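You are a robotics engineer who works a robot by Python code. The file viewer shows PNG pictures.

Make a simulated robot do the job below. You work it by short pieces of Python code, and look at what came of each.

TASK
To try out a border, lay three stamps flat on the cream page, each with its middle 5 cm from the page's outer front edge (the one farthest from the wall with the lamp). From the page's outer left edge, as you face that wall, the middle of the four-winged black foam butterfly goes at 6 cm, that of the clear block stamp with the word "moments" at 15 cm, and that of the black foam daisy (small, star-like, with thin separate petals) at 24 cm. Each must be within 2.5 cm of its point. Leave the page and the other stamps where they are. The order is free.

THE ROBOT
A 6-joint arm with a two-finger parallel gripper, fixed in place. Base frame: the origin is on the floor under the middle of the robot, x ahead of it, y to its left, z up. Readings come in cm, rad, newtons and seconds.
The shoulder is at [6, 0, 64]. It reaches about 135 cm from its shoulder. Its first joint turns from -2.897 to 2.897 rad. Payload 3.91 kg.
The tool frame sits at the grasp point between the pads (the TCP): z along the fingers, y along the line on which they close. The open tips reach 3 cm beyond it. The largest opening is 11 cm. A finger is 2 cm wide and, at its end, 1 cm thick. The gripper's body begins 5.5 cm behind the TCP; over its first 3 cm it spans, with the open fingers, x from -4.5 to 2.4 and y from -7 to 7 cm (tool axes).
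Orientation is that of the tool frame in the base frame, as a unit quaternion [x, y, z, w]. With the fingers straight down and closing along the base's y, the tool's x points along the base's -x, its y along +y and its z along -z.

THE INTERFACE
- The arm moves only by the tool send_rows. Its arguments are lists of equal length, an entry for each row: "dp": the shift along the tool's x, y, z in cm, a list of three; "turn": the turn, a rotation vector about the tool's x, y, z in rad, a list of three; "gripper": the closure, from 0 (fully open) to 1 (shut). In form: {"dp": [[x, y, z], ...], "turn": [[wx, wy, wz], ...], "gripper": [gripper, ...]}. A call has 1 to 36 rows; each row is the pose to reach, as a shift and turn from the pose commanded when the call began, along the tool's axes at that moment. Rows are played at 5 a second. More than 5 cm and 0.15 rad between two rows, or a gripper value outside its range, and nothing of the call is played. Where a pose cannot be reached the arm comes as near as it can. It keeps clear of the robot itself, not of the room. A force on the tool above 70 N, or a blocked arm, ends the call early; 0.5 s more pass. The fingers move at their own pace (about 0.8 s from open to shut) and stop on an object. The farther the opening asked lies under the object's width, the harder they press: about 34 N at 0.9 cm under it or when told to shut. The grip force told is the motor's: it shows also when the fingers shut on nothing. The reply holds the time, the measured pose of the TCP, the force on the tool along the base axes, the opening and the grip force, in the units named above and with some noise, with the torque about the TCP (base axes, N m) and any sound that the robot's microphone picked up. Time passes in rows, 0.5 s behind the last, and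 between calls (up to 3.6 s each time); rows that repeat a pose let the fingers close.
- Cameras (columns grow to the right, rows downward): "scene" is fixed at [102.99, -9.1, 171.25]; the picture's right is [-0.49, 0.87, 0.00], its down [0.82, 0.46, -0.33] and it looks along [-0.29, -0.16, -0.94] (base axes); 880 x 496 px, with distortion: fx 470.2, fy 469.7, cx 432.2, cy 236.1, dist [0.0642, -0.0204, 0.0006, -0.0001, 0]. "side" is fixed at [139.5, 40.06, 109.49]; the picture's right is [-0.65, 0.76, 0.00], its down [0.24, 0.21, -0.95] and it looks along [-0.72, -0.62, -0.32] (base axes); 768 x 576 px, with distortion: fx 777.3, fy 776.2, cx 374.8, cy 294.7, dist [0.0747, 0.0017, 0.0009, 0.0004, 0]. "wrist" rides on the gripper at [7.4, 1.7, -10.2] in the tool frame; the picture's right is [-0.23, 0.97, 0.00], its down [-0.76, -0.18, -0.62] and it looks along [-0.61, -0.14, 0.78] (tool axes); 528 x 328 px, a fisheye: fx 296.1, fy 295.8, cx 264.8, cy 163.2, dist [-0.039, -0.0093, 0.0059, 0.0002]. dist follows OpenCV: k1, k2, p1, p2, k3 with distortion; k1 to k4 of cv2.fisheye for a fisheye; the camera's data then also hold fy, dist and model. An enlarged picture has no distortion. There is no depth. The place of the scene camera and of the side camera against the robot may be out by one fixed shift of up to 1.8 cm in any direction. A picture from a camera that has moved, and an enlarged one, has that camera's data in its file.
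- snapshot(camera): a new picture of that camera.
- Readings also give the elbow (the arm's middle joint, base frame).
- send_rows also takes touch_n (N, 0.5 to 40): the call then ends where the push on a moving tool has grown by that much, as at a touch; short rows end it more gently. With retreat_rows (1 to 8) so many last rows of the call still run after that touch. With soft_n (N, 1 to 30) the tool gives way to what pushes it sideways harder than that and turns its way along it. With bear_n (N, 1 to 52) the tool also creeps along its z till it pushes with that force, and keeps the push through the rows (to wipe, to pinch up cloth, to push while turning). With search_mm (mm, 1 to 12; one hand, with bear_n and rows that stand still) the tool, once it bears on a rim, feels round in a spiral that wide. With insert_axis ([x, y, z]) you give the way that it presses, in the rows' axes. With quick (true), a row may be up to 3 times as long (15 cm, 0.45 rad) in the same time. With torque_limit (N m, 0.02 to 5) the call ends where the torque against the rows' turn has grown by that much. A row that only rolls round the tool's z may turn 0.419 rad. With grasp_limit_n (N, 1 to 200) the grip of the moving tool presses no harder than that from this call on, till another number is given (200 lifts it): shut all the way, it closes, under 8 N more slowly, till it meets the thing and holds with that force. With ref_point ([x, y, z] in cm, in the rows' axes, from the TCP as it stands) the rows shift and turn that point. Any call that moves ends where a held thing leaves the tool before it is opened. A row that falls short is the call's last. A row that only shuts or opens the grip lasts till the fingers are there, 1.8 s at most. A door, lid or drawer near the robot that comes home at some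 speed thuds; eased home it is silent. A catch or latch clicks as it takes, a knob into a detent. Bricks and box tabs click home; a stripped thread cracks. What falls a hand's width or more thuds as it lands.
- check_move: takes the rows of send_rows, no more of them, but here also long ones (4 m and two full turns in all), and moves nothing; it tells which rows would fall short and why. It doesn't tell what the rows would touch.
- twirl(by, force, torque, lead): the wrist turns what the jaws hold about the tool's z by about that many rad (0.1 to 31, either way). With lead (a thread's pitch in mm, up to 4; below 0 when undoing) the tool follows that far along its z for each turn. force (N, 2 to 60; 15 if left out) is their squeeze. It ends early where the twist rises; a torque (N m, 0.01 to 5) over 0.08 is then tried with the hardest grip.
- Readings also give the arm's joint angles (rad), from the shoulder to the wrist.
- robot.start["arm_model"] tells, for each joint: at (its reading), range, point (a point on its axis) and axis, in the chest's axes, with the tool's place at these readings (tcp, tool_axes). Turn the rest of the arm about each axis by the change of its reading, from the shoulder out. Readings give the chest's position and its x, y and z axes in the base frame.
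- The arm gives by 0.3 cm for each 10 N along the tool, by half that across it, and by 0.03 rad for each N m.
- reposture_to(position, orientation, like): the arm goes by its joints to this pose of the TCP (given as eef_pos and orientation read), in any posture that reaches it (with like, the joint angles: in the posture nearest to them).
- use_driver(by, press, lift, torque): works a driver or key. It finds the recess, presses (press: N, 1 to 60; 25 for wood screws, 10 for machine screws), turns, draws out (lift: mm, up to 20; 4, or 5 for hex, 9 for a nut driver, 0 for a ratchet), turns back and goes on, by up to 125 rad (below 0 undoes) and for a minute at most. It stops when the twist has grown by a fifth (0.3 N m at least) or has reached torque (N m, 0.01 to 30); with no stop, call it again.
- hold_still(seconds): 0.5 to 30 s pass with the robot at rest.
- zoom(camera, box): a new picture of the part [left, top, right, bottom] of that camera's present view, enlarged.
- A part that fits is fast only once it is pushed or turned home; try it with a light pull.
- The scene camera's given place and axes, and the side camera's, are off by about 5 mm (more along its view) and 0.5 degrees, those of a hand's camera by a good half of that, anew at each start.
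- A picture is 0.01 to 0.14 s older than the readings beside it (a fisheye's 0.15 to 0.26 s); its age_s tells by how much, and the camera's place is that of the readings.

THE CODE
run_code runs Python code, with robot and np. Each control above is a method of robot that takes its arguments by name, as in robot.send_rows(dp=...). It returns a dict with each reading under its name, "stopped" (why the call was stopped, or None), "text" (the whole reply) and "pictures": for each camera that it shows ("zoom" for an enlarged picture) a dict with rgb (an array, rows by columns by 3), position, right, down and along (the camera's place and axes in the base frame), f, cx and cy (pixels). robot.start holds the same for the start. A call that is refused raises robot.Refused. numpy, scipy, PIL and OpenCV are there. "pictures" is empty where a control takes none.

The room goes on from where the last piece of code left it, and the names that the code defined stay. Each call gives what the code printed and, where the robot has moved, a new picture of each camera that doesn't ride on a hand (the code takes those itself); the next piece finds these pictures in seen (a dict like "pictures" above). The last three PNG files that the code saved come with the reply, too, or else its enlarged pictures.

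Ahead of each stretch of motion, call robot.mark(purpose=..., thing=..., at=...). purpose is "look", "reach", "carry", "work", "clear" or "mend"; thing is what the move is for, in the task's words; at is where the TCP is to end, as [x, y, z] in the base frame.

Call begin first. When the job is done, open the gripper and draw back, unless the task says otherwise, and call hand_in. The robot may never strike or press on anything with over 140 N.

Request:
begin()

```text
The code runs in /workdir/runs/start0.
time: 0.0
eef_pos: [74.53, 10.08, 102.78]
orientation: [0.0, 1.0, 0.0, 0.001]
wrist_force: [0.0, -0.3, -0.2]
ft_torque: [0.01, 0.01, 0.01]
opening: 11.0
grasp_force: 0.1
joint angles: [-0.145, 0.159, 0.0, 1.464, 0.0, 1.513, 0.145]
elbow: [19.93, 2.28, 121.59]
chest position: [6.18, 0.06, 63.89]
chest axes: [[1.0, 0.0002, -0.0038], [-0.0002, 1.0, -0.0004], [0.0038, 0.0004, 1.0]]
at 0 s; pictures: scene, side
```

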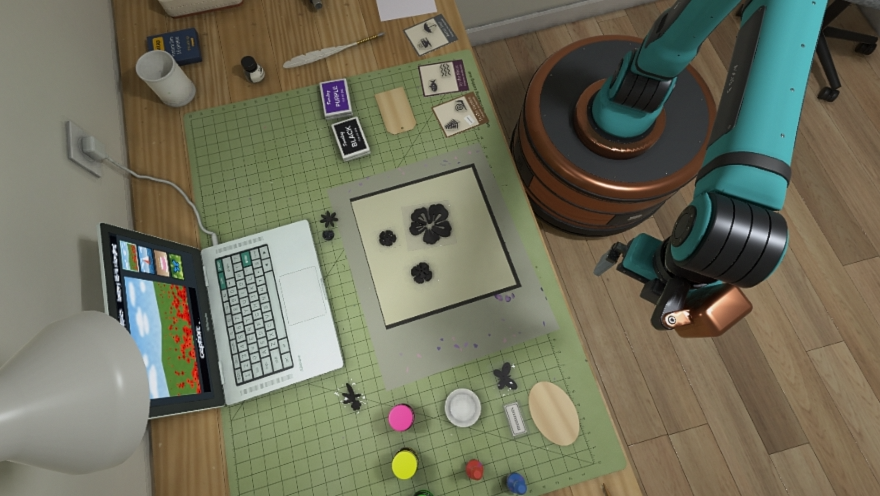

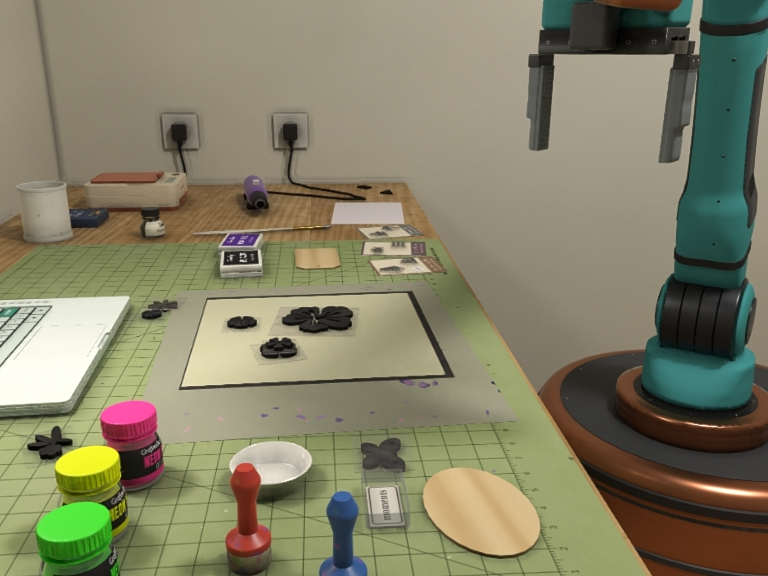

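```python
import numpy as np
from PIL import Image
print(robot.start.keys())
for k,v in robot.start.items():
    if k!='pictures': print(k,v)
for c,p in robot.start['pictures'].items():
    print(c,{k:v for k,v in p.items() if k!='rgb'})
r=robot.zoom(camera='scene',box=[300,130,600,430])
print({k:v for k,v in r['pictures']['zoom'].items() if k!='rgb'}, r['pictures']['zoom']['rgb'].shape)
r=robot.zoom(camera='scene',box=[460,345,560,445])
r=robot.zoom(camera='scene',box=[290,185,370,265])
```

```text
dict_keys(['stopped', 'text', 'time', 'eef_pos', 'orientation', 'wrist_force', 'ft_torque', 'opening', 'grasp_force', 'joint angles', 'elbow', 'chest position', 'chest axes', 'pictures', 'arm_model'])
stopped None
text time: 0.0
eef_pos: [74.53, 10.08, 102.78]
orientation: [0.0, 1.0, 0.0, 0.001]
wrist_force: [0.0, -0.3, -0.2]
ft_torque: [0.01, 0.01, 0.01]
opening: 11.0
grasp_force: 0.1
joint angles: [-0.145, 0.159, 0.0, 1.464, 0.0, 1.513, 0.145]
elbow: [19.93, 2.28, 121.59]
chest position: [6.18, 0.06, 63.89]
chest axes: [[1.0, 0.0002, -0.0038], [-0.0002, 1.0, -0.0004], [0.0038, 0.0004, 1.0]]
time 0.0
eef_pos [74.53, 10.08, 102.78]
orientation [0.0, 1.0, 0.0, 0.001]
wrist_force [0.0, -0.3, -0.2]
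ft_torque [0.01, 0.01, 0.01]
opening 11.0
grasp_force 0.1
joint angles [-0.145, 0.159, 0.0, 1.464, 0.0, 1.513, 0.145]
elbow [19.93, 2.28, 121.59]
chest position [6.18, 0.06, 63.89]
chest axes [[1.0, 0.0002, -0.0038], [-0.0002, 1.0, -0.0004], [0.0038, 0.0004, 1.0]]
arm_model {'at': [-0.14521, 0.15952, 0.0, 1.46398, 0.00052, 1.51337, 0.14486], 'range': [[-2.86234, 2.86234], [-1.46608, 2.05949], [0.0, 0.0], [0.03491, 2.56563], [-2.86234, 2.86234], [-2.00713, 2.00713], [-3.00197, 3.00197]], 'point': [[-0.19, -0.02, -14.93], [-0.24, -0.03, 0.07], [2.49, 0.37, 17.64], [13.37, 1.97, 57.92], [30.9, 4.54, 61.68], [67.68, 9.92, 59.86], [67.73, 9.93, 52.86]], 'axis': [[0.0038, 0.0004, -1.0], [-0.1448, 0.9895, -0.0001], [0.0, 0.0, 0.0], [-0.1448, 0.9895, -0.0001], [0.9883, 0.1446, -0.0489], [-0.1447, 0.9895, 0.0003], [0.0084, 0.0016, -1.0]], 'slides': [False, False, False, False, False, False, False], 'tcp': [67.85, 9.95, 39.36], 'tool_axes': [[-1.0, -0.0003, -0.0084], [-0.0004, 1.0, 0.0015], [0.0084, 0.0016, -1.0]]}
scene {'position': array([102.99,  -9.1 , 171.25]), 'right': array([-0.4921,  0.8705,  0.    ]), 'down': array([ 0.8224,  0.4649, -0.328 ]), 'along': array([-0.2855, -0.1614, -0.9447]), 'f': 470.2, 'cx': 432.2, 'cy': 236.1, 'fy': 469.7, 'dist': array([ 0.0642, -0.0204,  0.0006, -0.0001,  0.    ]), 'model': 'radial', 'age_s': 0.085}
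wrist {'position': array([ 67.31,  11.74, 112.86]), 'right': array([2.268e-01, 9.740e-01, 7.000e-04]), 'down': array([ 0.761 , -0.1776,  0.624 ]), 'along': array([ 0.6078, -0.1409, -0.7814]), 'f': 296.1, 'cx': 264.8, 'cy': 163.2, 'fy': 295.8, 'dist': array([-0.039 , -0.0093,  0.0059,  0.0002]), 'model': 'fisheye', 'age_s': 0.169}
side {'position': array([139.5 ,  40.06, 109.49]), 'right': array([-0.6549,  0.7557,  0.    ]), 'down': array([ 0.2384,  0.2066, -0.9489]), 'along': array([-0.7171, -0.6215, -0.3155]), 'f': 777.3, 'cx': 374.8, 'cy': 294.7, 'fy': 776.2, 'dist': array([0.0747, 0.0017, 0.0009, 0.0004, 0.    ]), 'model': 'radial', 'age_s': 0.083}
{'position': array([102.99,  -9.1 , 171.25]), 'right': array([-0.4921,  0.8705,  0.    ]), 'down': array([ 0.8224,  0.4649, -0.328 ]), 'along': array([-0.2855, -0.1614, -0.9447]), 'f': 784.8, 'cx': 410.6, 'cy': 176.7, 'age_s': 0.085} (497, 880, 3)
at 0 s; pictures: 002_zoom.png, 003_zoom.png, 004_zoom.png
```

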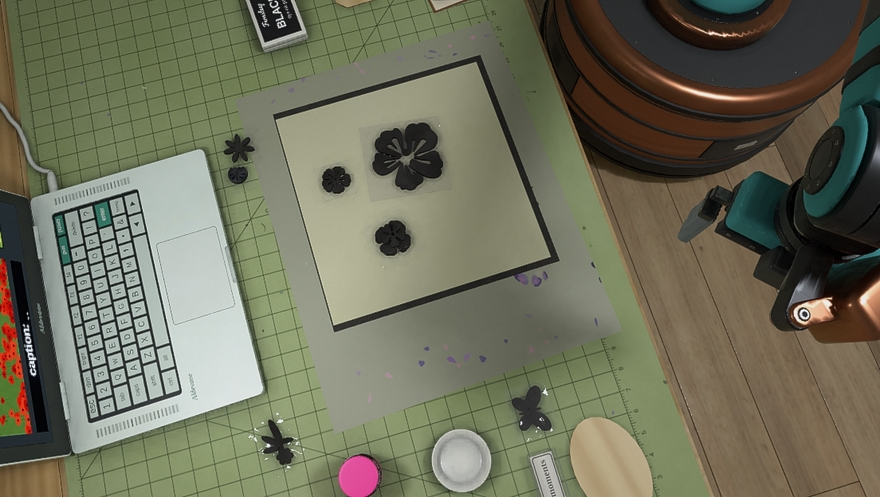

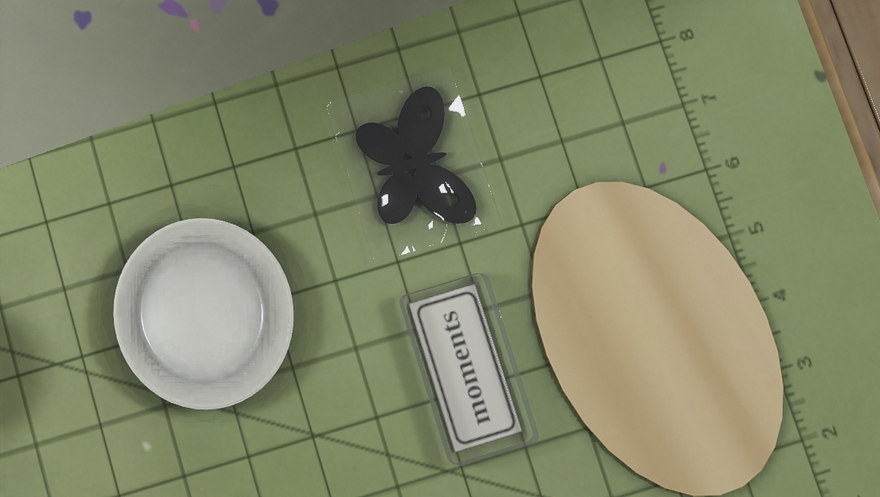

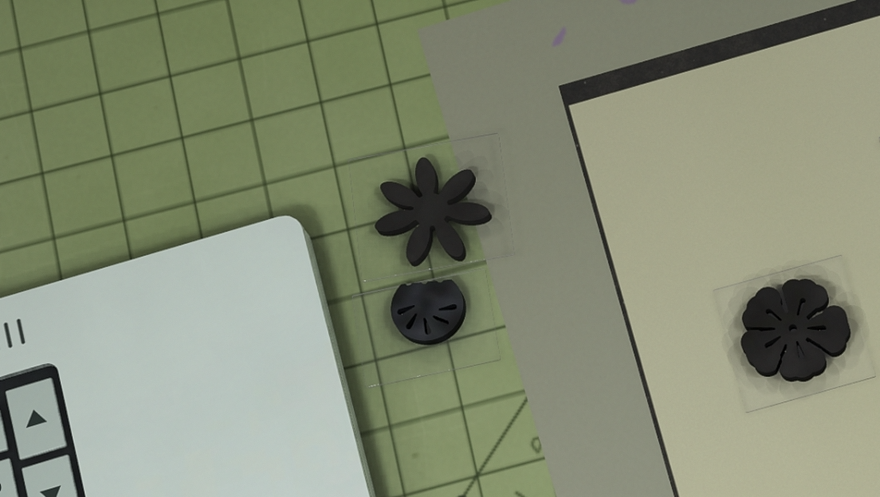

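```python
Z={}
Z['side_b']=robot.zoom(camera='side',box=[330,425,460,535])['pictures']['zoom']
Z['side_d']=robot.zoom(camera='side',box=[110,270,220,350])['pictures']['zoom']
Z['scene_x']=robot.zoom(camera='scene',box=[310,365,400,425])['pictures']['zoom']
```

```text
at 0 s; pictures: 005_zoom.png, 006_zoom.png, 007_zoom.png
```

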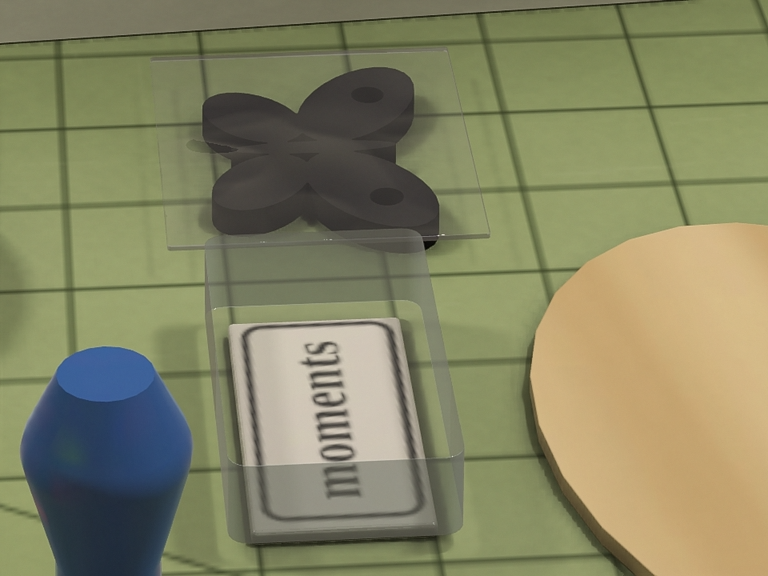

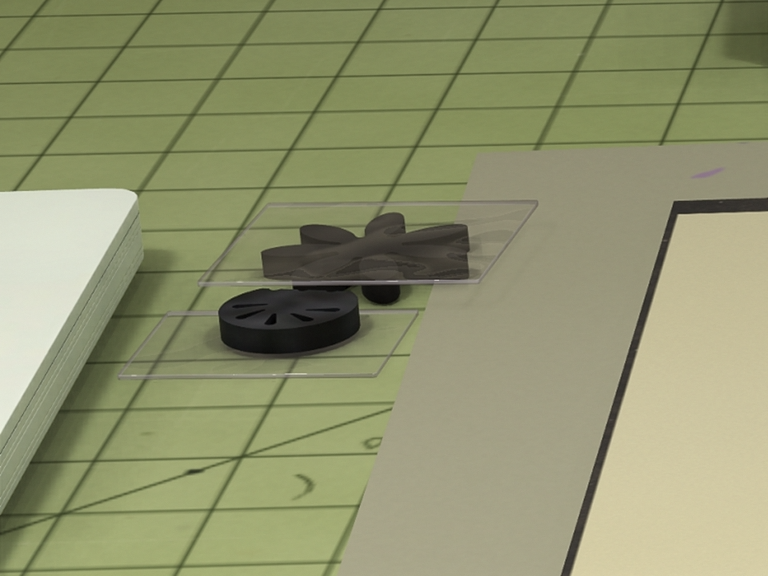

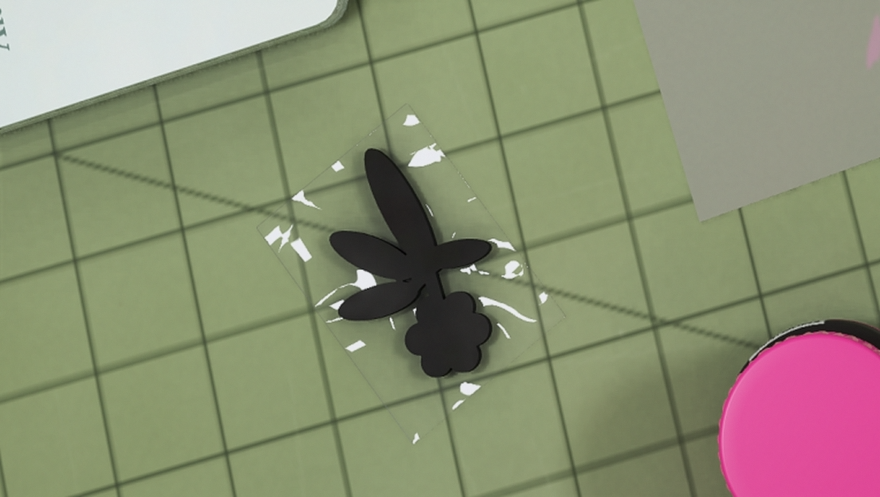

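```python
import cv2
def ray(p,u,v):
    if p.get('model')=='radial':
        K=np.array([[p['f'],0,p['cx']],[0,p['fy'],p['cy']],[0,0,1]])
        x,y=cv2.undistortPoints(np.array([[[u,v]]],float),K,np.array(p['dist'])).ravel()
    elif p.get('model')=='fisheye':
        K=np.array([[p['f'],0,p['cx']],[0,p['fy'],p['cy']],[0,0,1]])
        x,y=cv2.fisheye.undistortPoints(np.array([[[u,v]]],float),K,np.array(p['dist'])).ravel()
    else:
        x=(u-p['cx'])/p['f'];y=(v-p['cy'])/p['f']
    d=np.array(p['along'])+x*np.array(p['right'])+y*np.array(p['down'])
    return np.array(p['position'],float),d/np.linalg.norm(d)
def onz(p,u,v,z):
    o,d=ray(p,u,v);return o+d*(z-o[2])/d[2]
def tri(*rs):
    A=np.zeros((3,3));b=np.zeros(3)
    for o,d in rs:
        M=np.eye(3)-np.outer(d,d);A+=M;b+=M@o
    X=np.linalg.solve(A,b)
    return X,[np.linalg.norm(np.cross(X-o,d)) for o,d in rs]
def proj(p,X):
    X=np.array(X,float)-p['position']
    c=np.array([X@p['right'],X@p['down'],X@p['along']])
    if p.get('model')=='radial':
        K=np.array([[p['f'],0,p['cx']],[0,p['fy'],p['cy']],[0,0,1]])
        return cv2.projectPoints(c[None],np.zeros(3),np.zeros(3),K,np.array(p['dist']))[0].ravel()
    if p.get('model')=='fisheye':
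        K=np.array([[p['f'],0,p['cx']],[0,p['fy'],p['cy']],[0,0,1]])
        return cv2.fisheye.projectPoints(c[None,None],np.zeros(3),np.zeros(3),K,np.array(p['dist']))[0].ravel()
    return np.array([p['cx']+p['f']*c[0]/c[2],p['cy']+p['f']*c[1]/c[2]])
Z['scene_p']=robot.zoom(camera='scene',box=[330,155,540,335])['pictures']['zoom']
Z['side_p']=robot.zoom(camera='side',box=[160,270,480,410])['pictures']['zoom']
Z['scene_b']=robot.zoom(camera='scene',box=[470,355,550,445])['pictures']['zoom']
np.set_printoptions(precision=2,suppress=True)
```

```text
at 0 s; pictures: 008_zoom.png, 009_zoom.png, 010_zoom.png
```

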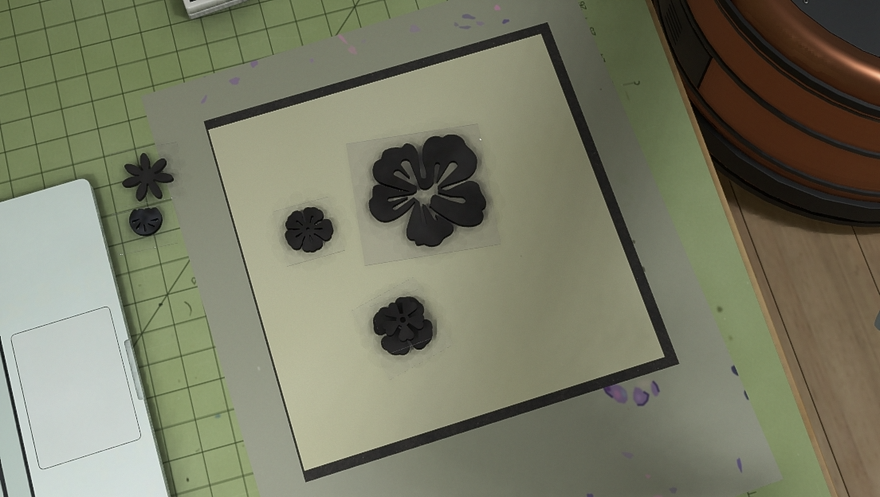

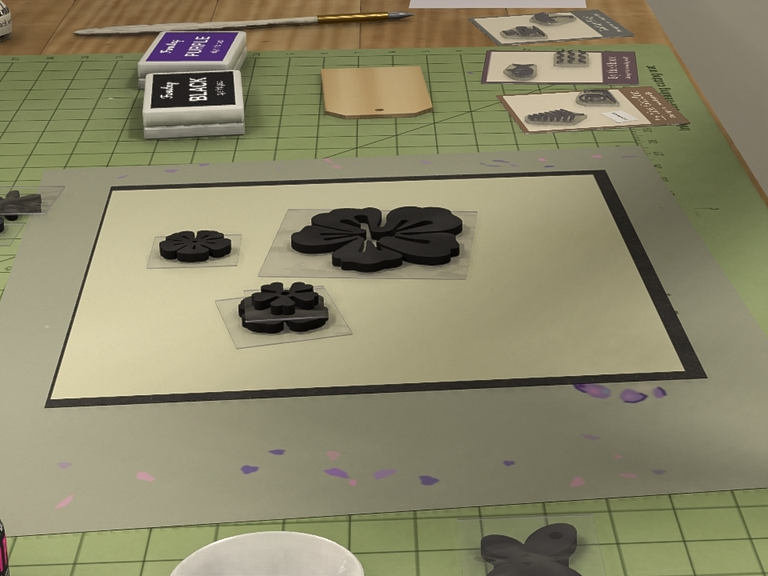

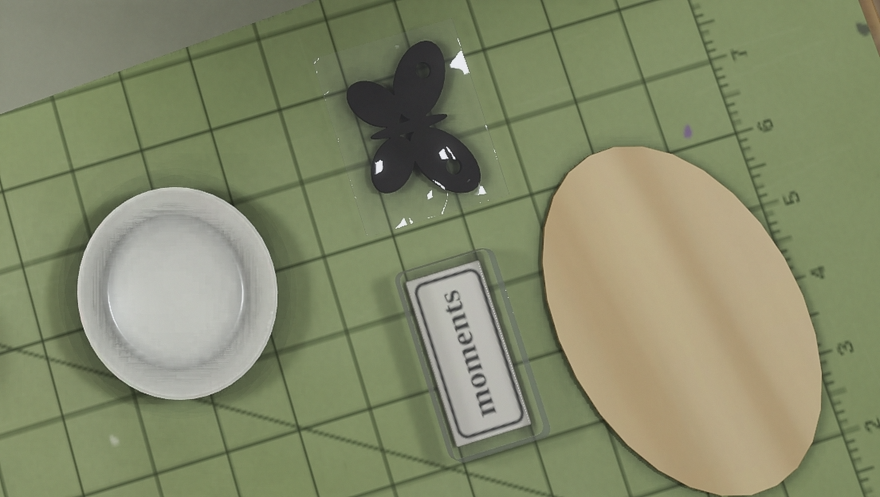

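```python
sc=[(204.5,121.5),(547,23),(679,363),(305.5,482)]
sd=[(110,186),(605.5,170),(707.5,377.5),(44.5,407.5)]
P=[]
for a,b in zip(sc,sd):
    X,e=tri(ray(Z['scene_p'],*a),ray(Z['side_p'],*b));P.append(X);print(X,np.array(e))
P=np.array(P)
for i in range(4):print(np.linalg.norm(P[i]-P[(i+1)%4]),P[(i+1)%4]-P[i])
# butterfly holes
for a,b in [((423,70),(366,94.5)),((454,167),(387,196))]:
    print('hole',tri(ray(Z['scene_b'],*a),ray(Z['side_b'],*b)))
# label corners
for a,b in [((406,281),(229,324)),((479,261),(400,318)),((531,425),(436,526)),((457,447),(249,534))]:
    print('label',tri(ray(Z['scene_b'],*a),ray(Z['side_b'],*b)))
```

```text
[ 75.47 -46.44  74.17] [0.51 0.51]
[ 53.75 -26.4   74.14] [0.43 0.43]
[74.42 -4.15 74.08] [0.45 0.45]
[ 96.17 -24.18  74.09] [0.44 0.44]
29.546933629986718 [-21.71  20.04  -0.03]
30.372201934108528 [20.67 22.25 -0.06]
29.5704316667558 [ 21.75 -20.03   0.01]
30.399521569418958 [-20.71 -22.26   0.08]
hole (array([90.72,  0.37, 74.5 ]), [np.float64(0.44490162110299014), np.float64(0.4449016211029968)])
hole (array([93.1 ,  2.79, 74.52]), [np.float64(0.429658341300691), np.float64(0.4296583413006632)])
label (array([97.28,  3.05, 74.21]), [np.float64(0.4431916701829017), np.float64(0.44319167018290345)])
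label (array([95.43,  4.96, 74.22]), [np.float64(0.42267708688970507), np.float64(0.4226770868897197)])
label (array([99.3 ,  8.81, 74.21]), [np.float64(0.43476431188146986), np.float64(0.4347643118814393)])
label (array([101.19,   6.92,  74.21]), [np.float64(0.46239029830286066), np.float64(0.4623902983028617)])
at 0 s; pictures: none, as the robot has not moved
```

```python
W0=robot.snapshot(camera='wrist')['pictures']['wrist']
Image.fromarray(W0['rgb']).resize((1056,656),Image.LANCZOS).save('w0.png')
Z['side_f']=robot.zoom(camera='side',box=[510,20,720,180])['pictures']['zoom']
Z['scene_f']=robot.zoom(camera='scene',box=[570,220,700,340])['pictures']['zoom']
Image.fromarray(Z['side_f']['rgb']).save('sf.png');Image.fromarray(Z['scene_f']['rgb']).save('cf.png')
```

```text
at 0 s; pictures: w0.png, sf.png, cf.png
```

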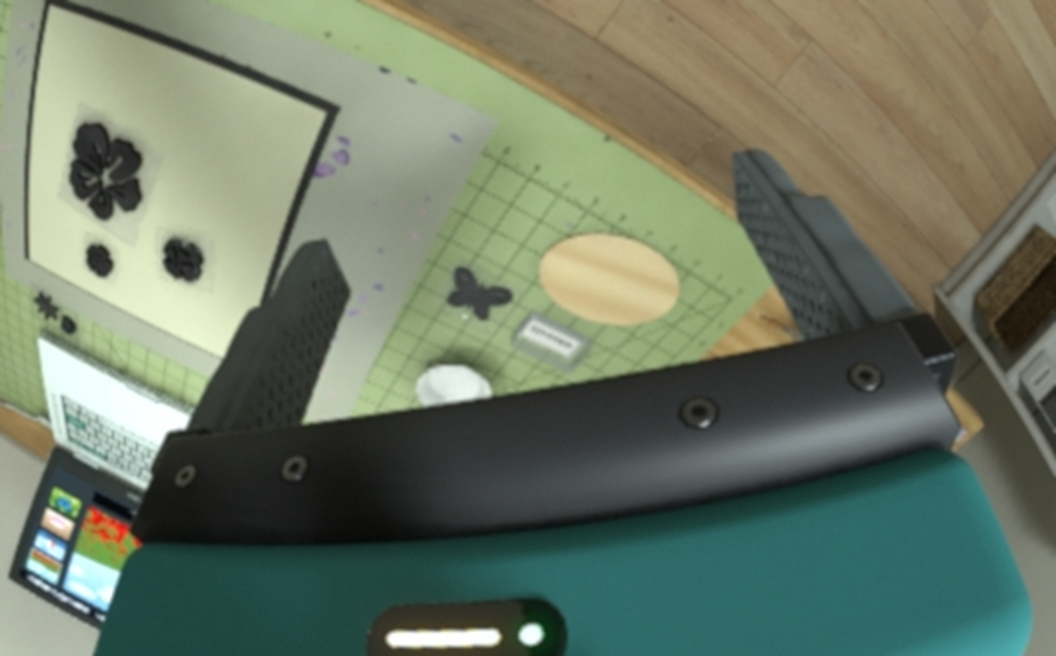

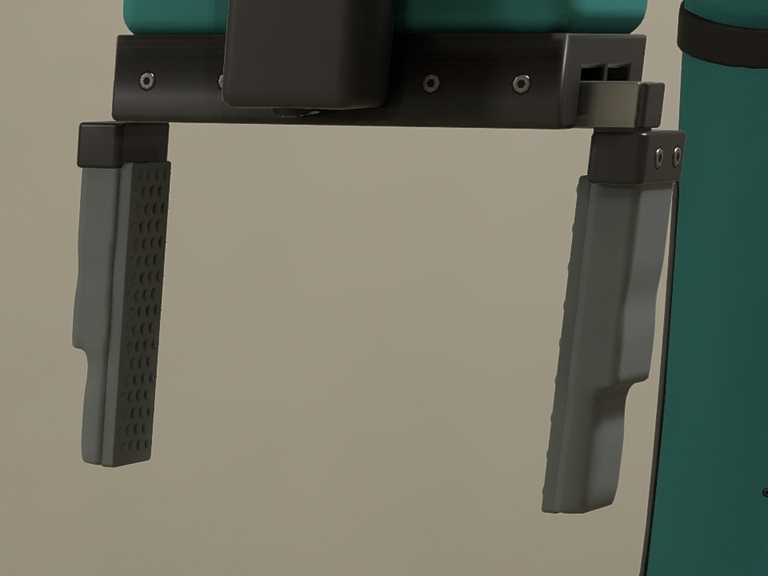

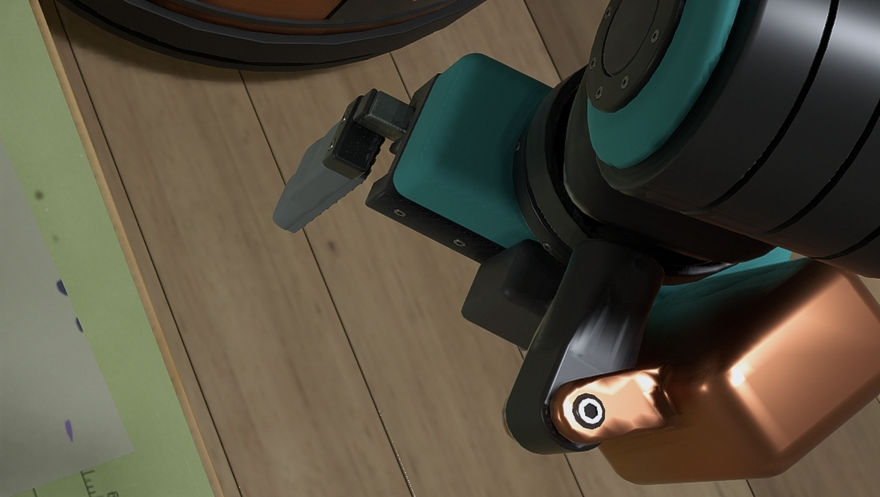

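```python
tcp=np.array(robot.start['eef_pos'])
for sy in(-1,1):
  for dx in(-1,1):
    for t in (5.5,6.5):
        X=tcp+[dx,sy*t,-3]
        print(X,'side',proj(Z['side_f'],X),'scene',proj(Z['scene_f'],X),'wrist',proj(W0,X)*2+0.5)
print(tri(ray(Z['side_f'],113,466),ray(Z['scene_f'],293,233)))
wz={}
wz['a']=robot.zoom(camera='wrist',box=[0,0,200,190])['pictures']['zoom']
wz['b']=robot.zoom(camera='wrist',box=[200,110,320,200])['pictures']['zoom']
for k in wz: print({a:b for a,b in wz[k].items() if a!='rgb'},wz[k]['rgb'].shape)
for X in P: print(proj(wz['a'],X),proj(W0,X)*2+.5)
```

```text
[73.53  4.58 99.78] side [163.83 447.7 ] scene [308.47 215.27] wrist [322.08 246.46]
[73.53  3.58 99.78] side [129.29 444.32] scene [283.81 202.6 ] wrist [291.5  254.83]
[75.53  4.58 99.78] side [124.77 455.74] scene [287.55 260.55] wrist [349.9  304.57]
[75.53  3.58 99.78] side [ 89.87 452.22] scene [262.75 247.68] wrist [320.19 311.16]
[73.53 15.58 99.78] side [587.04 489.16] scene [586.98 358.41] wrist [738.73 160.28]
[73.53 16.58 99.78] side [629.93 493.36] scene [612.99 371.78] wrist [775.26 155.18]
[75.53 15.58 99.78] side [553.27 498.98] scene [567.78 405.97] wrist [742.49 228.74]
[75.53 16.58 99.78] side [596.8  503.37] scene [593.95 419.55] wrist [776.84 223.11]
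(array([74.56,  4.1 , 99.49]), [np.float64(0.3497480057513356), np.float64(0.34974800575134457)])
{'position': array([ 67.31,  11.74, 112.86]), 'right': array([0.23, 0.97, 0.  ]), 'down': array([ 0.76, -0.18,  0.62]), 'along': array([ 0.61, -0.14, -0.78]), 'f': 357.7, 'cx': 607.8, 'cy': 426.9, 'age_s': 0.169} (528, 528, 3)
{'position': array([ 67.31,  11.74, 112.86]), 'right': array([0.23, 0.97, 0.  ]), 'down': array([ 0.76, -0.18,  0.62]), 'along': array([ 0.61, -0.14, -0.78]), 'f': 1265.9, 'cx': 285.6, 'cy': 300.6, 'age_s': 0.169} (528, 528, 3)
[155.7  364.22] [ 17.17 255.86]
[82.22 65.12] [ 37.33 -11.96]
[473.06 272.01] [329.84  96.93]
[415.31 454.99] [241.19 369.02]
at 0 s; pictures: 014_zoom.png, 015_zoom.png
```

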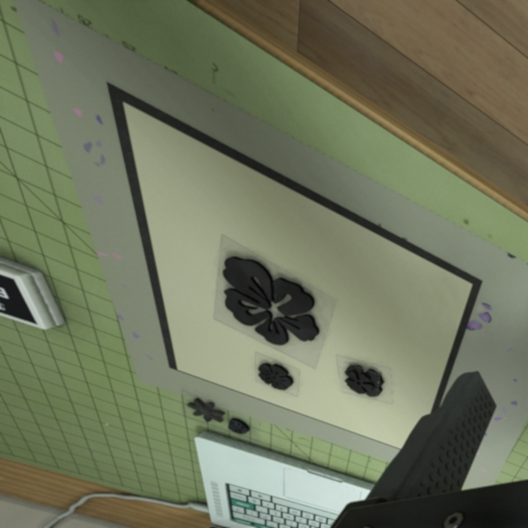

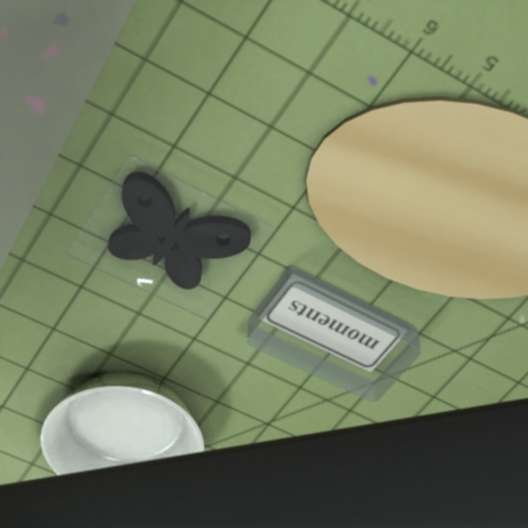

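```python
from scipy.optimize import least_squares
from scipy.spatial.transform import Rotation as Rot
def corr(p,dt,dr,local=False):
    q=dict(p)
    B=np.array([p['right'],p['down'],p['along']]).T
    if local:
        q['position']=np.array(p['position'])+B@dt; B2=B@Rot.from_rotvec(dr).as_matrix()
    else:
        q['position']=np.array(p['position'])+dt; B2=Rot.from_rotvec(dr).as_matrix()@B
    q['right'],q['down'],q['along']=B2.T
    return q
obs=[] # (cam,pic,name,uv,sigma)
for i in range(4):
    obs+= [('scene',Z['scene_p'],'P%d'%i,sc[i],1),('side',Z['side_p'],'P%d'%i,sd[i],1)]
obs+=[('wrist',wz['a'],'P0',(171,369),1.5),('wrist',wz['a'],'P1',(107,82),1.5),('wrist',wz['a'],'P2',(481,281),1.5)]
for n,a,b,c in [('h0',(423,70),(366,94.5),(145,202)),('h1',(454,167),(387,196),(224,240)),
  ('l0',(406,281),(229,324),(266,318)),('l1',(479,261),(400,318),(295,280)),('l2',(531,425),(436,526),(400,335)),('l3',(457,447),(249,534),(372,372))]:
    obs+=[('scene',Z['scene_b'],n,a,2),('side',Z['side_b'],n,b,2),('wrist',wz['b'],n,c,2.5)]
known={'f0':tcp+[1,-5.5,-3],'f1':tcp+[-1,-5.5,-3],'f2':tcp+[1,5.5,-3]}
obs+=[('side',Z['side_f'],'f0',(113,466),4),('side',Z['side_f'],'f1',(150,461),4),('side',Z['side_f'],'f2',(542,512),4),('scene',Z['scene_f'],'f0',(293,233),4),
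 ('wrist',W0,'f1',(324/2,239/2),1.5),('wrist',W0,'f0',(350/2,292/2),1.5)]
def cams(x):
    return {'scene':(x[0:3]+x[3:6],x[6:9],False),'side':(x[0:3]+x[9:12],x[12:15],False),'wrist':(x[15:18],x[18:21],True)}
sig=np.array([1]*3+[.4]*3+[.006]*3+[.4]*3+[.006]*3+[.2]*3+[.0035]*3)
def BA(obs,show=True):
    names=sorted({o[2] for o in obs}-set(known))
    X0=[tri(*[ray(o[1],*o[3]) for o in obs if o[2]==n])[0] for n in names]
    def res(x):
        C=cams(x);pts=dict(zip(names,x[21:].reshape(-1,3)));pts.update(known)
        r=[(proj(corr(o[1],*C[o[0]]),pts[o[2]])-o[3])/o[4] for o in obs]
        r=list(np.ravel(r))+list(x[:21]/sig)
        r+=[(pts['P%d'%i][2]-pts['P0'][2])/.02 for i in(1,2,3)]
        return np.array(r)
    s=least_squares(res,np.r_[np.zeros(21),np.ravel(X0)],x_scale='jac')
    cov=np.linalg.inv(s.jac.T@s.jac);sd_=np.sqrt(np.diag(cov))[21:].reshape(-1,3)
    pts=dict(zip(names,s.x[21:].reshape(-1,3)))
    if show:
        print('cost',s.cost,len(s.fun),'max',np.abs(s.fun).max());print(s.x[:21]/sig)
        for n,e in zip(names,sd_):print(n,pts[n],e)
    return cams(s.x),pts
C,pts=BA(obs)
```

```text
cost 21.499411707176243 94 max 3.30258800070294
[ 0.19  0.17 -0.05  0.75  0.19 -0.92  0.09 -0.84 -0.09 -0.68 -0.13  0.9
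  0.42  0.11 -0.21  0.56  1.26 -1.81 -0.69 -0.54 -0.25]
P0 [ 76.39 -45.41  74.7 ] [0.17 0.34 0.18]
P1 [ 54.99 -25.52  74.71] [0.19 0.24 0.18]
P2 [75.43 -3.57 74.71] [0.12 0.11 0.18]
P3 [ 96.85 -23.43  74.7 ] [0.17 0.22 0.18]
h0 [91.52  0.88 75.14] [0.13 0.1  0.17]
h1 [93.86  3.25 75.15] [0.14 0.1  0.18]
l0 [98.04  3.57 74.9 ] [0.16 0.11 0.18]
l1 [96.22  5.44 74.93] [0.15 0.1  0.18]
l2 [100.     9.17  74.87] [0.17 0.1  0.18]
l3 [101.87   7.33  74.87] [0.18 0.11 0.19]
at 0 s; pictures: none, as the robot has not moved
```

```python
def enh(p,name,lo=2,hi=98,scale=1.3):
    g=cv2.cvtColor(p['rgb'],cv2.COLOR_RGB2LAB)
    g[...,0]=cv2.createCLAHE(3.0,(4,4)).apply(g[...,0])
    Image.fromarray(cv2.cvtColor(g,cv2.COLOR_LAB2RGB)).save(name)
Z['scene_b2']=robot.zoom(camera='scene',box=[480,355,530,400])['pictures']['zoom']
Z['scene_d']=robot.zoom(camera='scene',box=[305,200,355,250])['pictures']['zoom']
Z['scene_m']=robot.zoom(camera='scene',box=[490,395,540,445])['pictures']['zoom']
enh(Z['scene_b2'],'a.png');enh(Z['scene_d'],'b.png');enh(Z['scene_m'],'c.png')
```

```text
at 0 s; pictures: a.png, b.png, c.png
```

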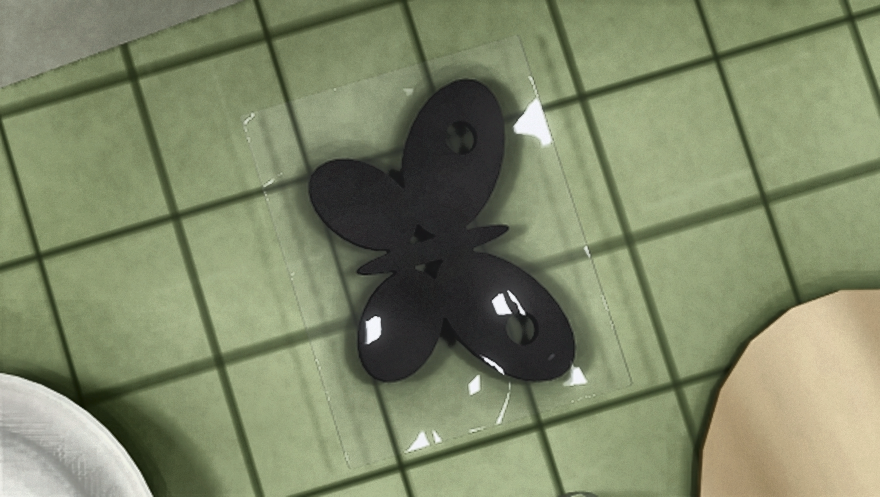

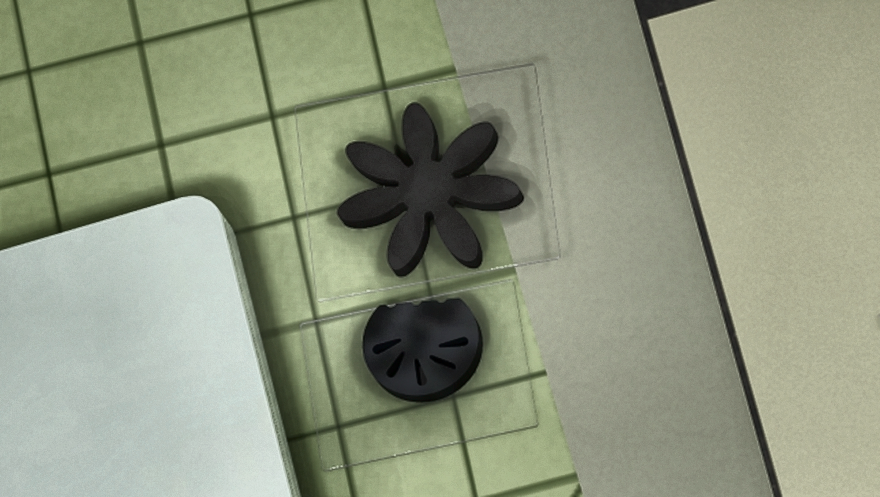

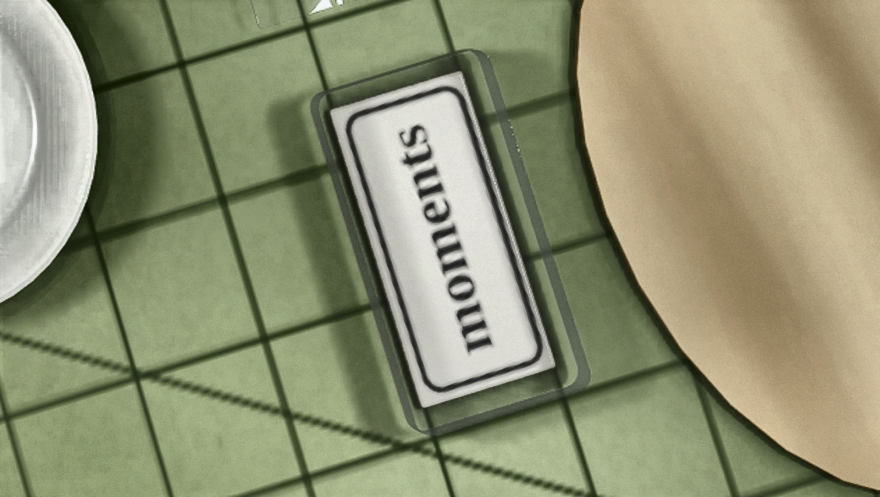

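```python
def cp(k):
    return corr(Z[k],*C['scene' if k.startswith('scene') else 'side'])
def T(k1,a,k2,b):
    X,e=tri(ray(cp(k1),*a),ray(cp(k2),*b));return X,e[0]
def quad(name,k1,A,k2,B):
    Q=[]
    for a,b in zip(A,B):
        X,e=T(k1,a,k2,b);Q.append(X);print(name,X,round(e,2))
    Q=np.array(Q);print(' centre',Q.mean(0))
    for i in range(4):
        d=Q[(i+1)%4]-Q[i];print('  len %.2f ang %.1f'%(np.linalg.norm(d),np.degrees(np.arctan2(d[1],d[0]))))
    return Q
QB=quad('B','scene_b2',[(243,116),(518,34),(633,385),(350,469)],'side_b',[(151,58),(447,47),(490,236),(168,248)])
QD=quad('D','scene_d',[(295,105),(535,64),(559,258),(317,301)],'side_d',[(268,203),(538,201),(479,282),(199,284)])
QS=quad('S','scene_d',[(300,323),(514,279),(538,426),(325,471)],'side_d',[(166,312),(419,311),(376,375),(119,377)])
QM=quad('M','scene_m',[(321,92),(487,45),(595,385),(423,436)],'side_b',[(204,234),(421,227),(466,460),(226,467)])
print('laptop corner',T('scene_d',(205,200),'side_d',(132,191)))
print('laptop edge',onz(cp('scene_d'),222,230,76.2),onz(cp('scene_d'),290,490,76.2))
for u,v in [(578,20),(580,130),(610,240),(680,350)]:print('oval',onz(cp('scene_m'),u,v,75))
for u,v in [(347,143),(478,124),(499,244),(365,265)]:print('hib',onz(cp('scene_p'),u,v,74.8))
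for u,v in [(277,293),(177,187),(78,293),(177,399)]:print('bowl',onz(cp('scene_b'),u,v,76.8))
g=[onz(cp('scene_b2'),u,v,74.6) for u,v in [(38,255),(175,217),(582,97),(717,57),(850,17)]]
print([np.linalg.norm(g[i+1]-g[i]) for i in range(4)])
```

```text
B [93.09 -2.62 75.23] 0.01
B [89.46  0.97 75.24] 0.0
B [93.78  5.32 75.21] 0.01
B [97.4   1.69 75.2 ] 0.0
 centre [93.43  1.34 75.22]
  len 5.11 ang 135.4
  len 6.13 ang 45.1
  len 5.13 ang -45.0
  len 6.09 ang -135.0
D [ 82.45 -50.25  75.13] 0.01
D [ 79.05 -46.14  75.22] 0.01
D [ 82.6  -43.19  75.17] 0.04
D [ 85.99 -47.26  75.09] 0.04
 centre [ 82.52 -46.71  75.15]
  len 5.33 ang 129.5
  len 4.61 ang 39.8
  len 5.30 ang -50.2
  len 4.64 ang -139.9
S [ 86.55 -47.5   74.62] 0.0
S [ 83.39 -43.99  74.62] 0.01
S [ 85.97 -41.67  74.63] 0.02
S [ 89.08 -45.13  74.62] 0.02
 centre [ 86.25 -44.57  74.62]
  len 4.72 ang 131.9
  len 3.46 ang 42.0
  len 4.65 ang -48.0
  len 3.47 ang -136.8
M [97.97  3.03 76.25] 0.05
M [95.66  5.4  76.26] 0.0
M [99.99  9.72 76.2 ] 0.01
M [102.33   7.33  76.22] 0.04
 centre [98.99  6.37 76.23]
  len 3.30 ang 134.3
  len 6.11 ang 44.9
  len 3.35 ang -45.5
  len 6.13 ang -135.5
laptop corner (array([ 85.43, -50.24,  76.13]), np.float64(0.06267276284877149))
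laptop edge [ 85.89 -49.53  76.2 ] [ 90.05 -44.95  76.2 ]
oval [94.3  6.9 75. ]
oval [96.06  7.78 75.  ]
oval [97.53  9.11 75.  ]
oval [98.62 11.07 75.  ]
hib [ 72.35 -34.45  74.8 ]
hib [ 65.78 -26.14  74.8 ]
hib [ 73.84 -19.85  74.8 ]
hib [ 80.42 -28.05  74.8 ]
bowl [100.58  -0.31  76.8 ]
bowl [99.25 -4.83 76.8 ]
bowl [103.85  -6.11  76.8 ]
bowl [105.13  -1.67  76.8 ]
[np.float64(2.508080508118528), np.float64(7.55529089226682), np.float64(2.530584728421334), np.float64(2.508227780068976)]
at 0 s; pictures: none, as the robot has not moved
```

```python
S0={k:corr(robot.start['pictures'][k],*C[k]) for k in('scene','side')}
for n,a,b in[('red',(477,473),(245,468)),('blue',(521,489),(342,496)),('pink',(401,418),(129,412))]:
    print(n,tri(ray(S0['scene'],*a),ray(S0['side'],*b)))
R0=Rot.from_quat([0,1,0,0])
def RY(yaw): return Rot.from_euler('z',yaw-90,degrees=True)*R0   # yaw = heading of tool y
cmd={'p':np.array(robot.start['eef_pos'],float),'R':Rot.from_quat(robot.start['orientation']),'g':0.0}
def mj(t): return 10*t**3-15*t**4+6*t**5
def ss(t): return 0.5-0.5*np.cos(np.pi*np.clip(t,0,1))
def bez(cps,n=400):
    from math import comb
    cps=np.array(cps,float);k=len(cps)-1;t=np.linspace(0,1,n)[:,None]
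    return sum(comb(k,i)*t**i*(1-t)**(k-i)*cps[i] for i in range(k+1))
def plan(curve,R1,g1,n,rwin=(0,1),gwin=(0,1)):
    s=np.r_[0,np.cumsum(np.linalg.norm(np.diff(curve,axis=0),axis=1))]
    rv=(cmd['R'].inv()*R1).as_rotvec();out=[]
    for i in range(1,n+1):
        t=i/n;u=ss(t)*s[-1]
        p=np.array([np.interp(u,s,curve[:,j]) for j in range(3)])
        out.append((p,cmd['R']*Rot.from_rotvec(rv*ss((t-rwin[0])/(rwin[1]-rwin[0]))),cmd['g']+(g1-cmd['g'])*np.clip((t-gwin[0])/(gwin[1]-gwin[0]),0,1)))
    return out
def rows(pl):
    Ri=cmd['R'].inv()
    return dict(dp=[Ri.apply(p-cmd['p']).round(4).tolist() for p,R,g in pl],turn=[(Ri*R).as_rotvec().round(5).tolist() for p,R,g in pl],gripper=[float(g) for p,R,g in pl])
def go(pl,**kw):
    global last
    r=robot.send_rows(**rows(pl),**kw);last=r
    if r['stopped']:
        cmd['p']=np.array(r['eef_pos'],float);cmd['R']=Rot.from_quat(r['orientation']);cmd['g']=pl[-1][2]
    else:
        cmd['p'],cmd['R'],cmd['g']=np.array(pl[-1][0]),pl[-1][1],pl[-1][2]
    print(r['text']);print('cmd',cmd['p'],'stopped',r['stopped'])
    return r
G=lambda w:1-w/11
tgt=np.array([93.43,1.34,82.5])
pl=plan(bez([cmd['p'],[86,5,99],tgt+[0,0,9],tgt]),RY(135),G(7.0),14,rwin=(0,.9),gwin=(0,.7))
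print(np.linalg.norm(np.diff([cmd['p']]+[a[0] for a in pl],axis=0),axis=1))
print(robot.check_move(**rows(pl))['text'])
chk=[(np.array(p,float),RY(y),0.3) for p,y in[((93.4,1.3,77.7),135),((75,-11.3,77.8),137),((99,6.4,78),135),((68.9,-17.9,78),137),((82.5,-46.7,77.7),130),((62.7,-24.5,77.8),137)]]
print(robot.check_move(**rows(chk))['text'])
```

```text
red (array([110.08,   3.32,  82.  ]), [np.float64(0.009584884970037117), np.float64(0.009584884970034669)])
blue (array([108.48,  10.72,  82.17]), [np.float64(0.05554762742001779), np.float64(0.055547627420006726)])
pink (array([109.15, -12.19,  80.68]), [np.float64(0.022926381227621237), np.float64(0.022926381227651765)])
[0.39 1.15 1.85 2.46 2.95 3.29 3.46 3.46 3.28 2.94 2.46 1.85 1.15 0.39]
every row is in reach
every row is in reach
at 0 s; pictures: scene, side
```

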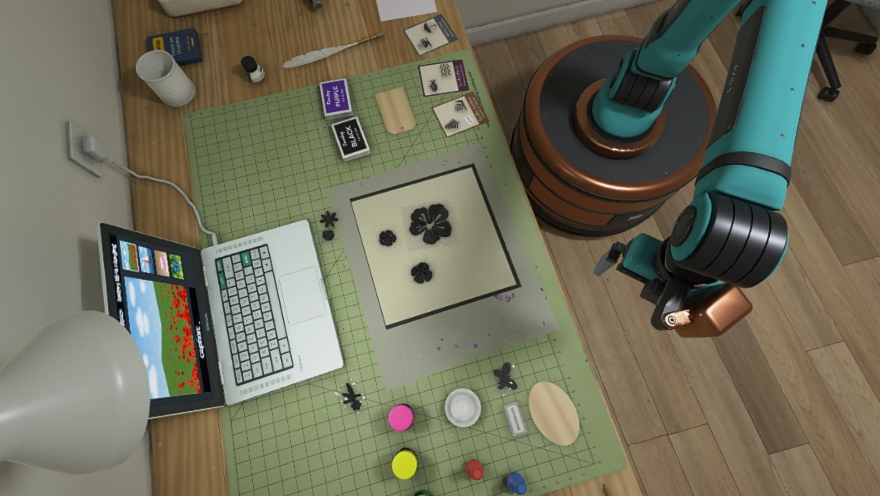

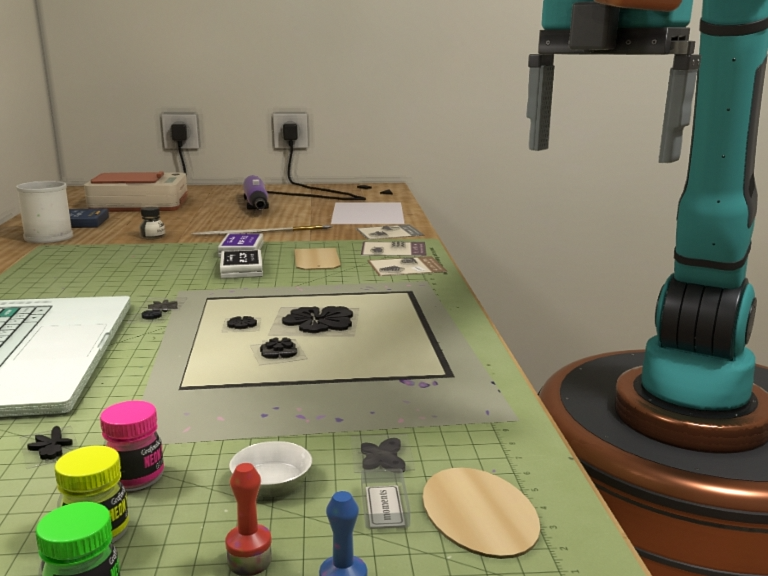

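```python
robot.mark(purpose='reach',thing='four-winged black foam butterfly',at=[93.4,1.3,77.8])
r1=go(pl)
W1=robot.snapshot(camera='wrist');print(W1['text']);t1=np.array(W1['eef_pos']);q1=W1['orientation'];o1=W1['opening'];W1=W1['pictures']['wrist']
wz['c']=robot.zoom(camera='wrist',box=[170,30,370,230])['pictures']['zoom']
Z['side_g']=robot.zoom(camera='side',box=[310,350,460,490])['pictures']['zoom']
Image.fromarray(W1['rgb']).resize((1056,656),Image.LANCZOS).save('w1.png')
Image.fromarray(wz['c']['rgb']).resize((1056,1056),Image.LANCZOS).save('wc.png')
Image.fromarray(Z['side_g']['rgb']).save('sg.png')
```

```text
time: 3.5
eef_pos: [93.52, 1.38, 82.37]
orientation: [-0.382, 0.924, 0.001, -0.003]
wrist_force: [0.0, -0.5, 0.0]
ft_torque: [0.01, -0.03, 0.02]
opening: 7.03
grasp_force: 0.0
joint angles: [-0.014, 0.511, 0.0, 1.326, 0.002, 1.306, -0.773]
elbow: [39.15, 0.41, 113.51]
joints allow a turn about the tool's z of: [3.665, -2.094]
chest position: [6.31, -0.06, 63.94]
chest axes: [[1.0, 0.0, -0.0054], [0.0, 1.0, -0.0001], [0.0054, 0.0001, 1.0]]
cmd [93.43  1.34 82.5 ] stopped None
taken
Traceback (most recent call last):
  File "code11", line 4, in <module>
    W1=robot.snapshot(camera='wrist');print(W1['text']);t1=np.array(W1['eef_pos']);q1=W1['orientation'];o1=W1['opening'];W1=W1['pictures']['wrist']
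                                                                    ~~^^^^^^^^^^^
KeyError: 'eef_pos'
at 3 s; pictures: scene, side
```

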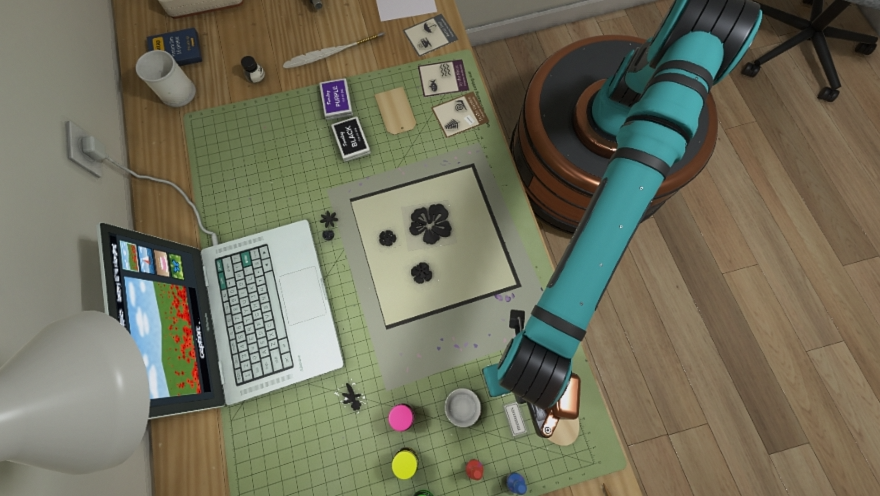

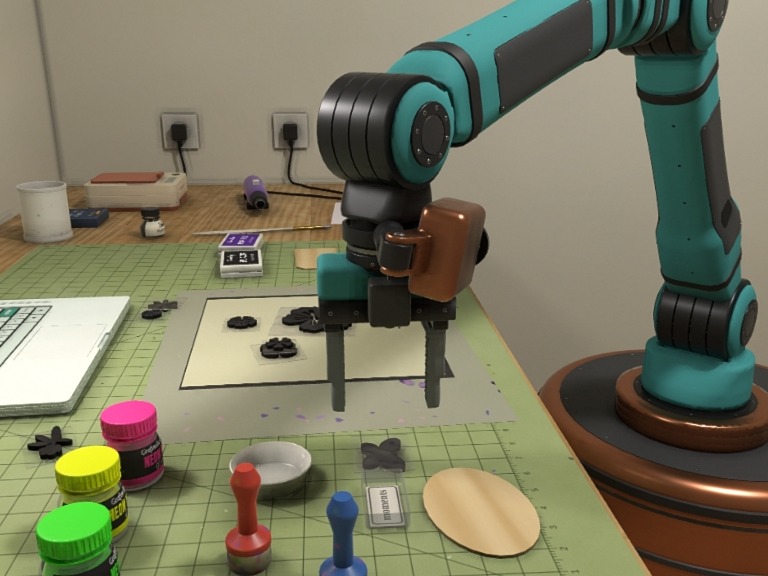

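```python
W1=robot.snapshot(camera='wrist')['pictures']['wrist'];print(W1['position'],W1['age_s'])
wz['c']=robot.zoom(camera='wrist',box=[170,30,370,230])['pictures']['zoom']
Z['side_g']=robot.zoom(camera='side',box=[310,370,460,490])['pictures']['zoom']
Image.fromarray(W1['rgb']).resize((1056,656),Image.LANCZOS).save('w1.png')
Image.fromarray(wz['c']['rgb']).resize((1056,1056),Image.LANCZOS).save('wc.png')
Image.fromarray(Z['side_g']['rgb']).save('sg.png')
for n in ['h0','h1','l0','l1','l2','l3']:print(n,proj(corr(wz['c'],*C['wrist']),pts[n])*2+.5)
for X in QB:print(proj(corr(wz['c'],*C['wrist']),X)*2+.5)
t1=np.array(r1['eef_pos']);R1=Rot.from_quat(r1['orientation'])
for sy in(-1,1):
  for dx in(-1,1):
        X=t1+R1.apply([dx,sy*3.515,3]);print(dx,sy,X,proj(cp('side_g'),X),proj(corr(wz['c'],*C['wrist']),X)*2+.5)
```

```text
[87.26 -2.82 92.68] 0.165
h0 [556.02 182.85]
h1 [604.73 415.79]
l0 [471.62 620.63]
l1 [632.35 593.  ]
l2 [679.24 828.97]
l3 [538.06 853.38]
[253.87 143.69]
[657.59  40.1 ]
[723.29 481.32]
[387.78 548.99]
-1 -1 [96.69 -0.4  79.35] [172.25 223.67] [243.92 608.89]
1 -1 [95.28 -1.82 79.36] [168.88 171.48] [183.47 464.88]
-1 1 [91.73  4.57 79.38] [572.64 209.79] [830.5  493.88]
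1 1 [90.31  3.16 79.39] [558.14 158.34] [815.8  330.03]
at 3 s; pictures: w1.png, wc.png, sg.png
```

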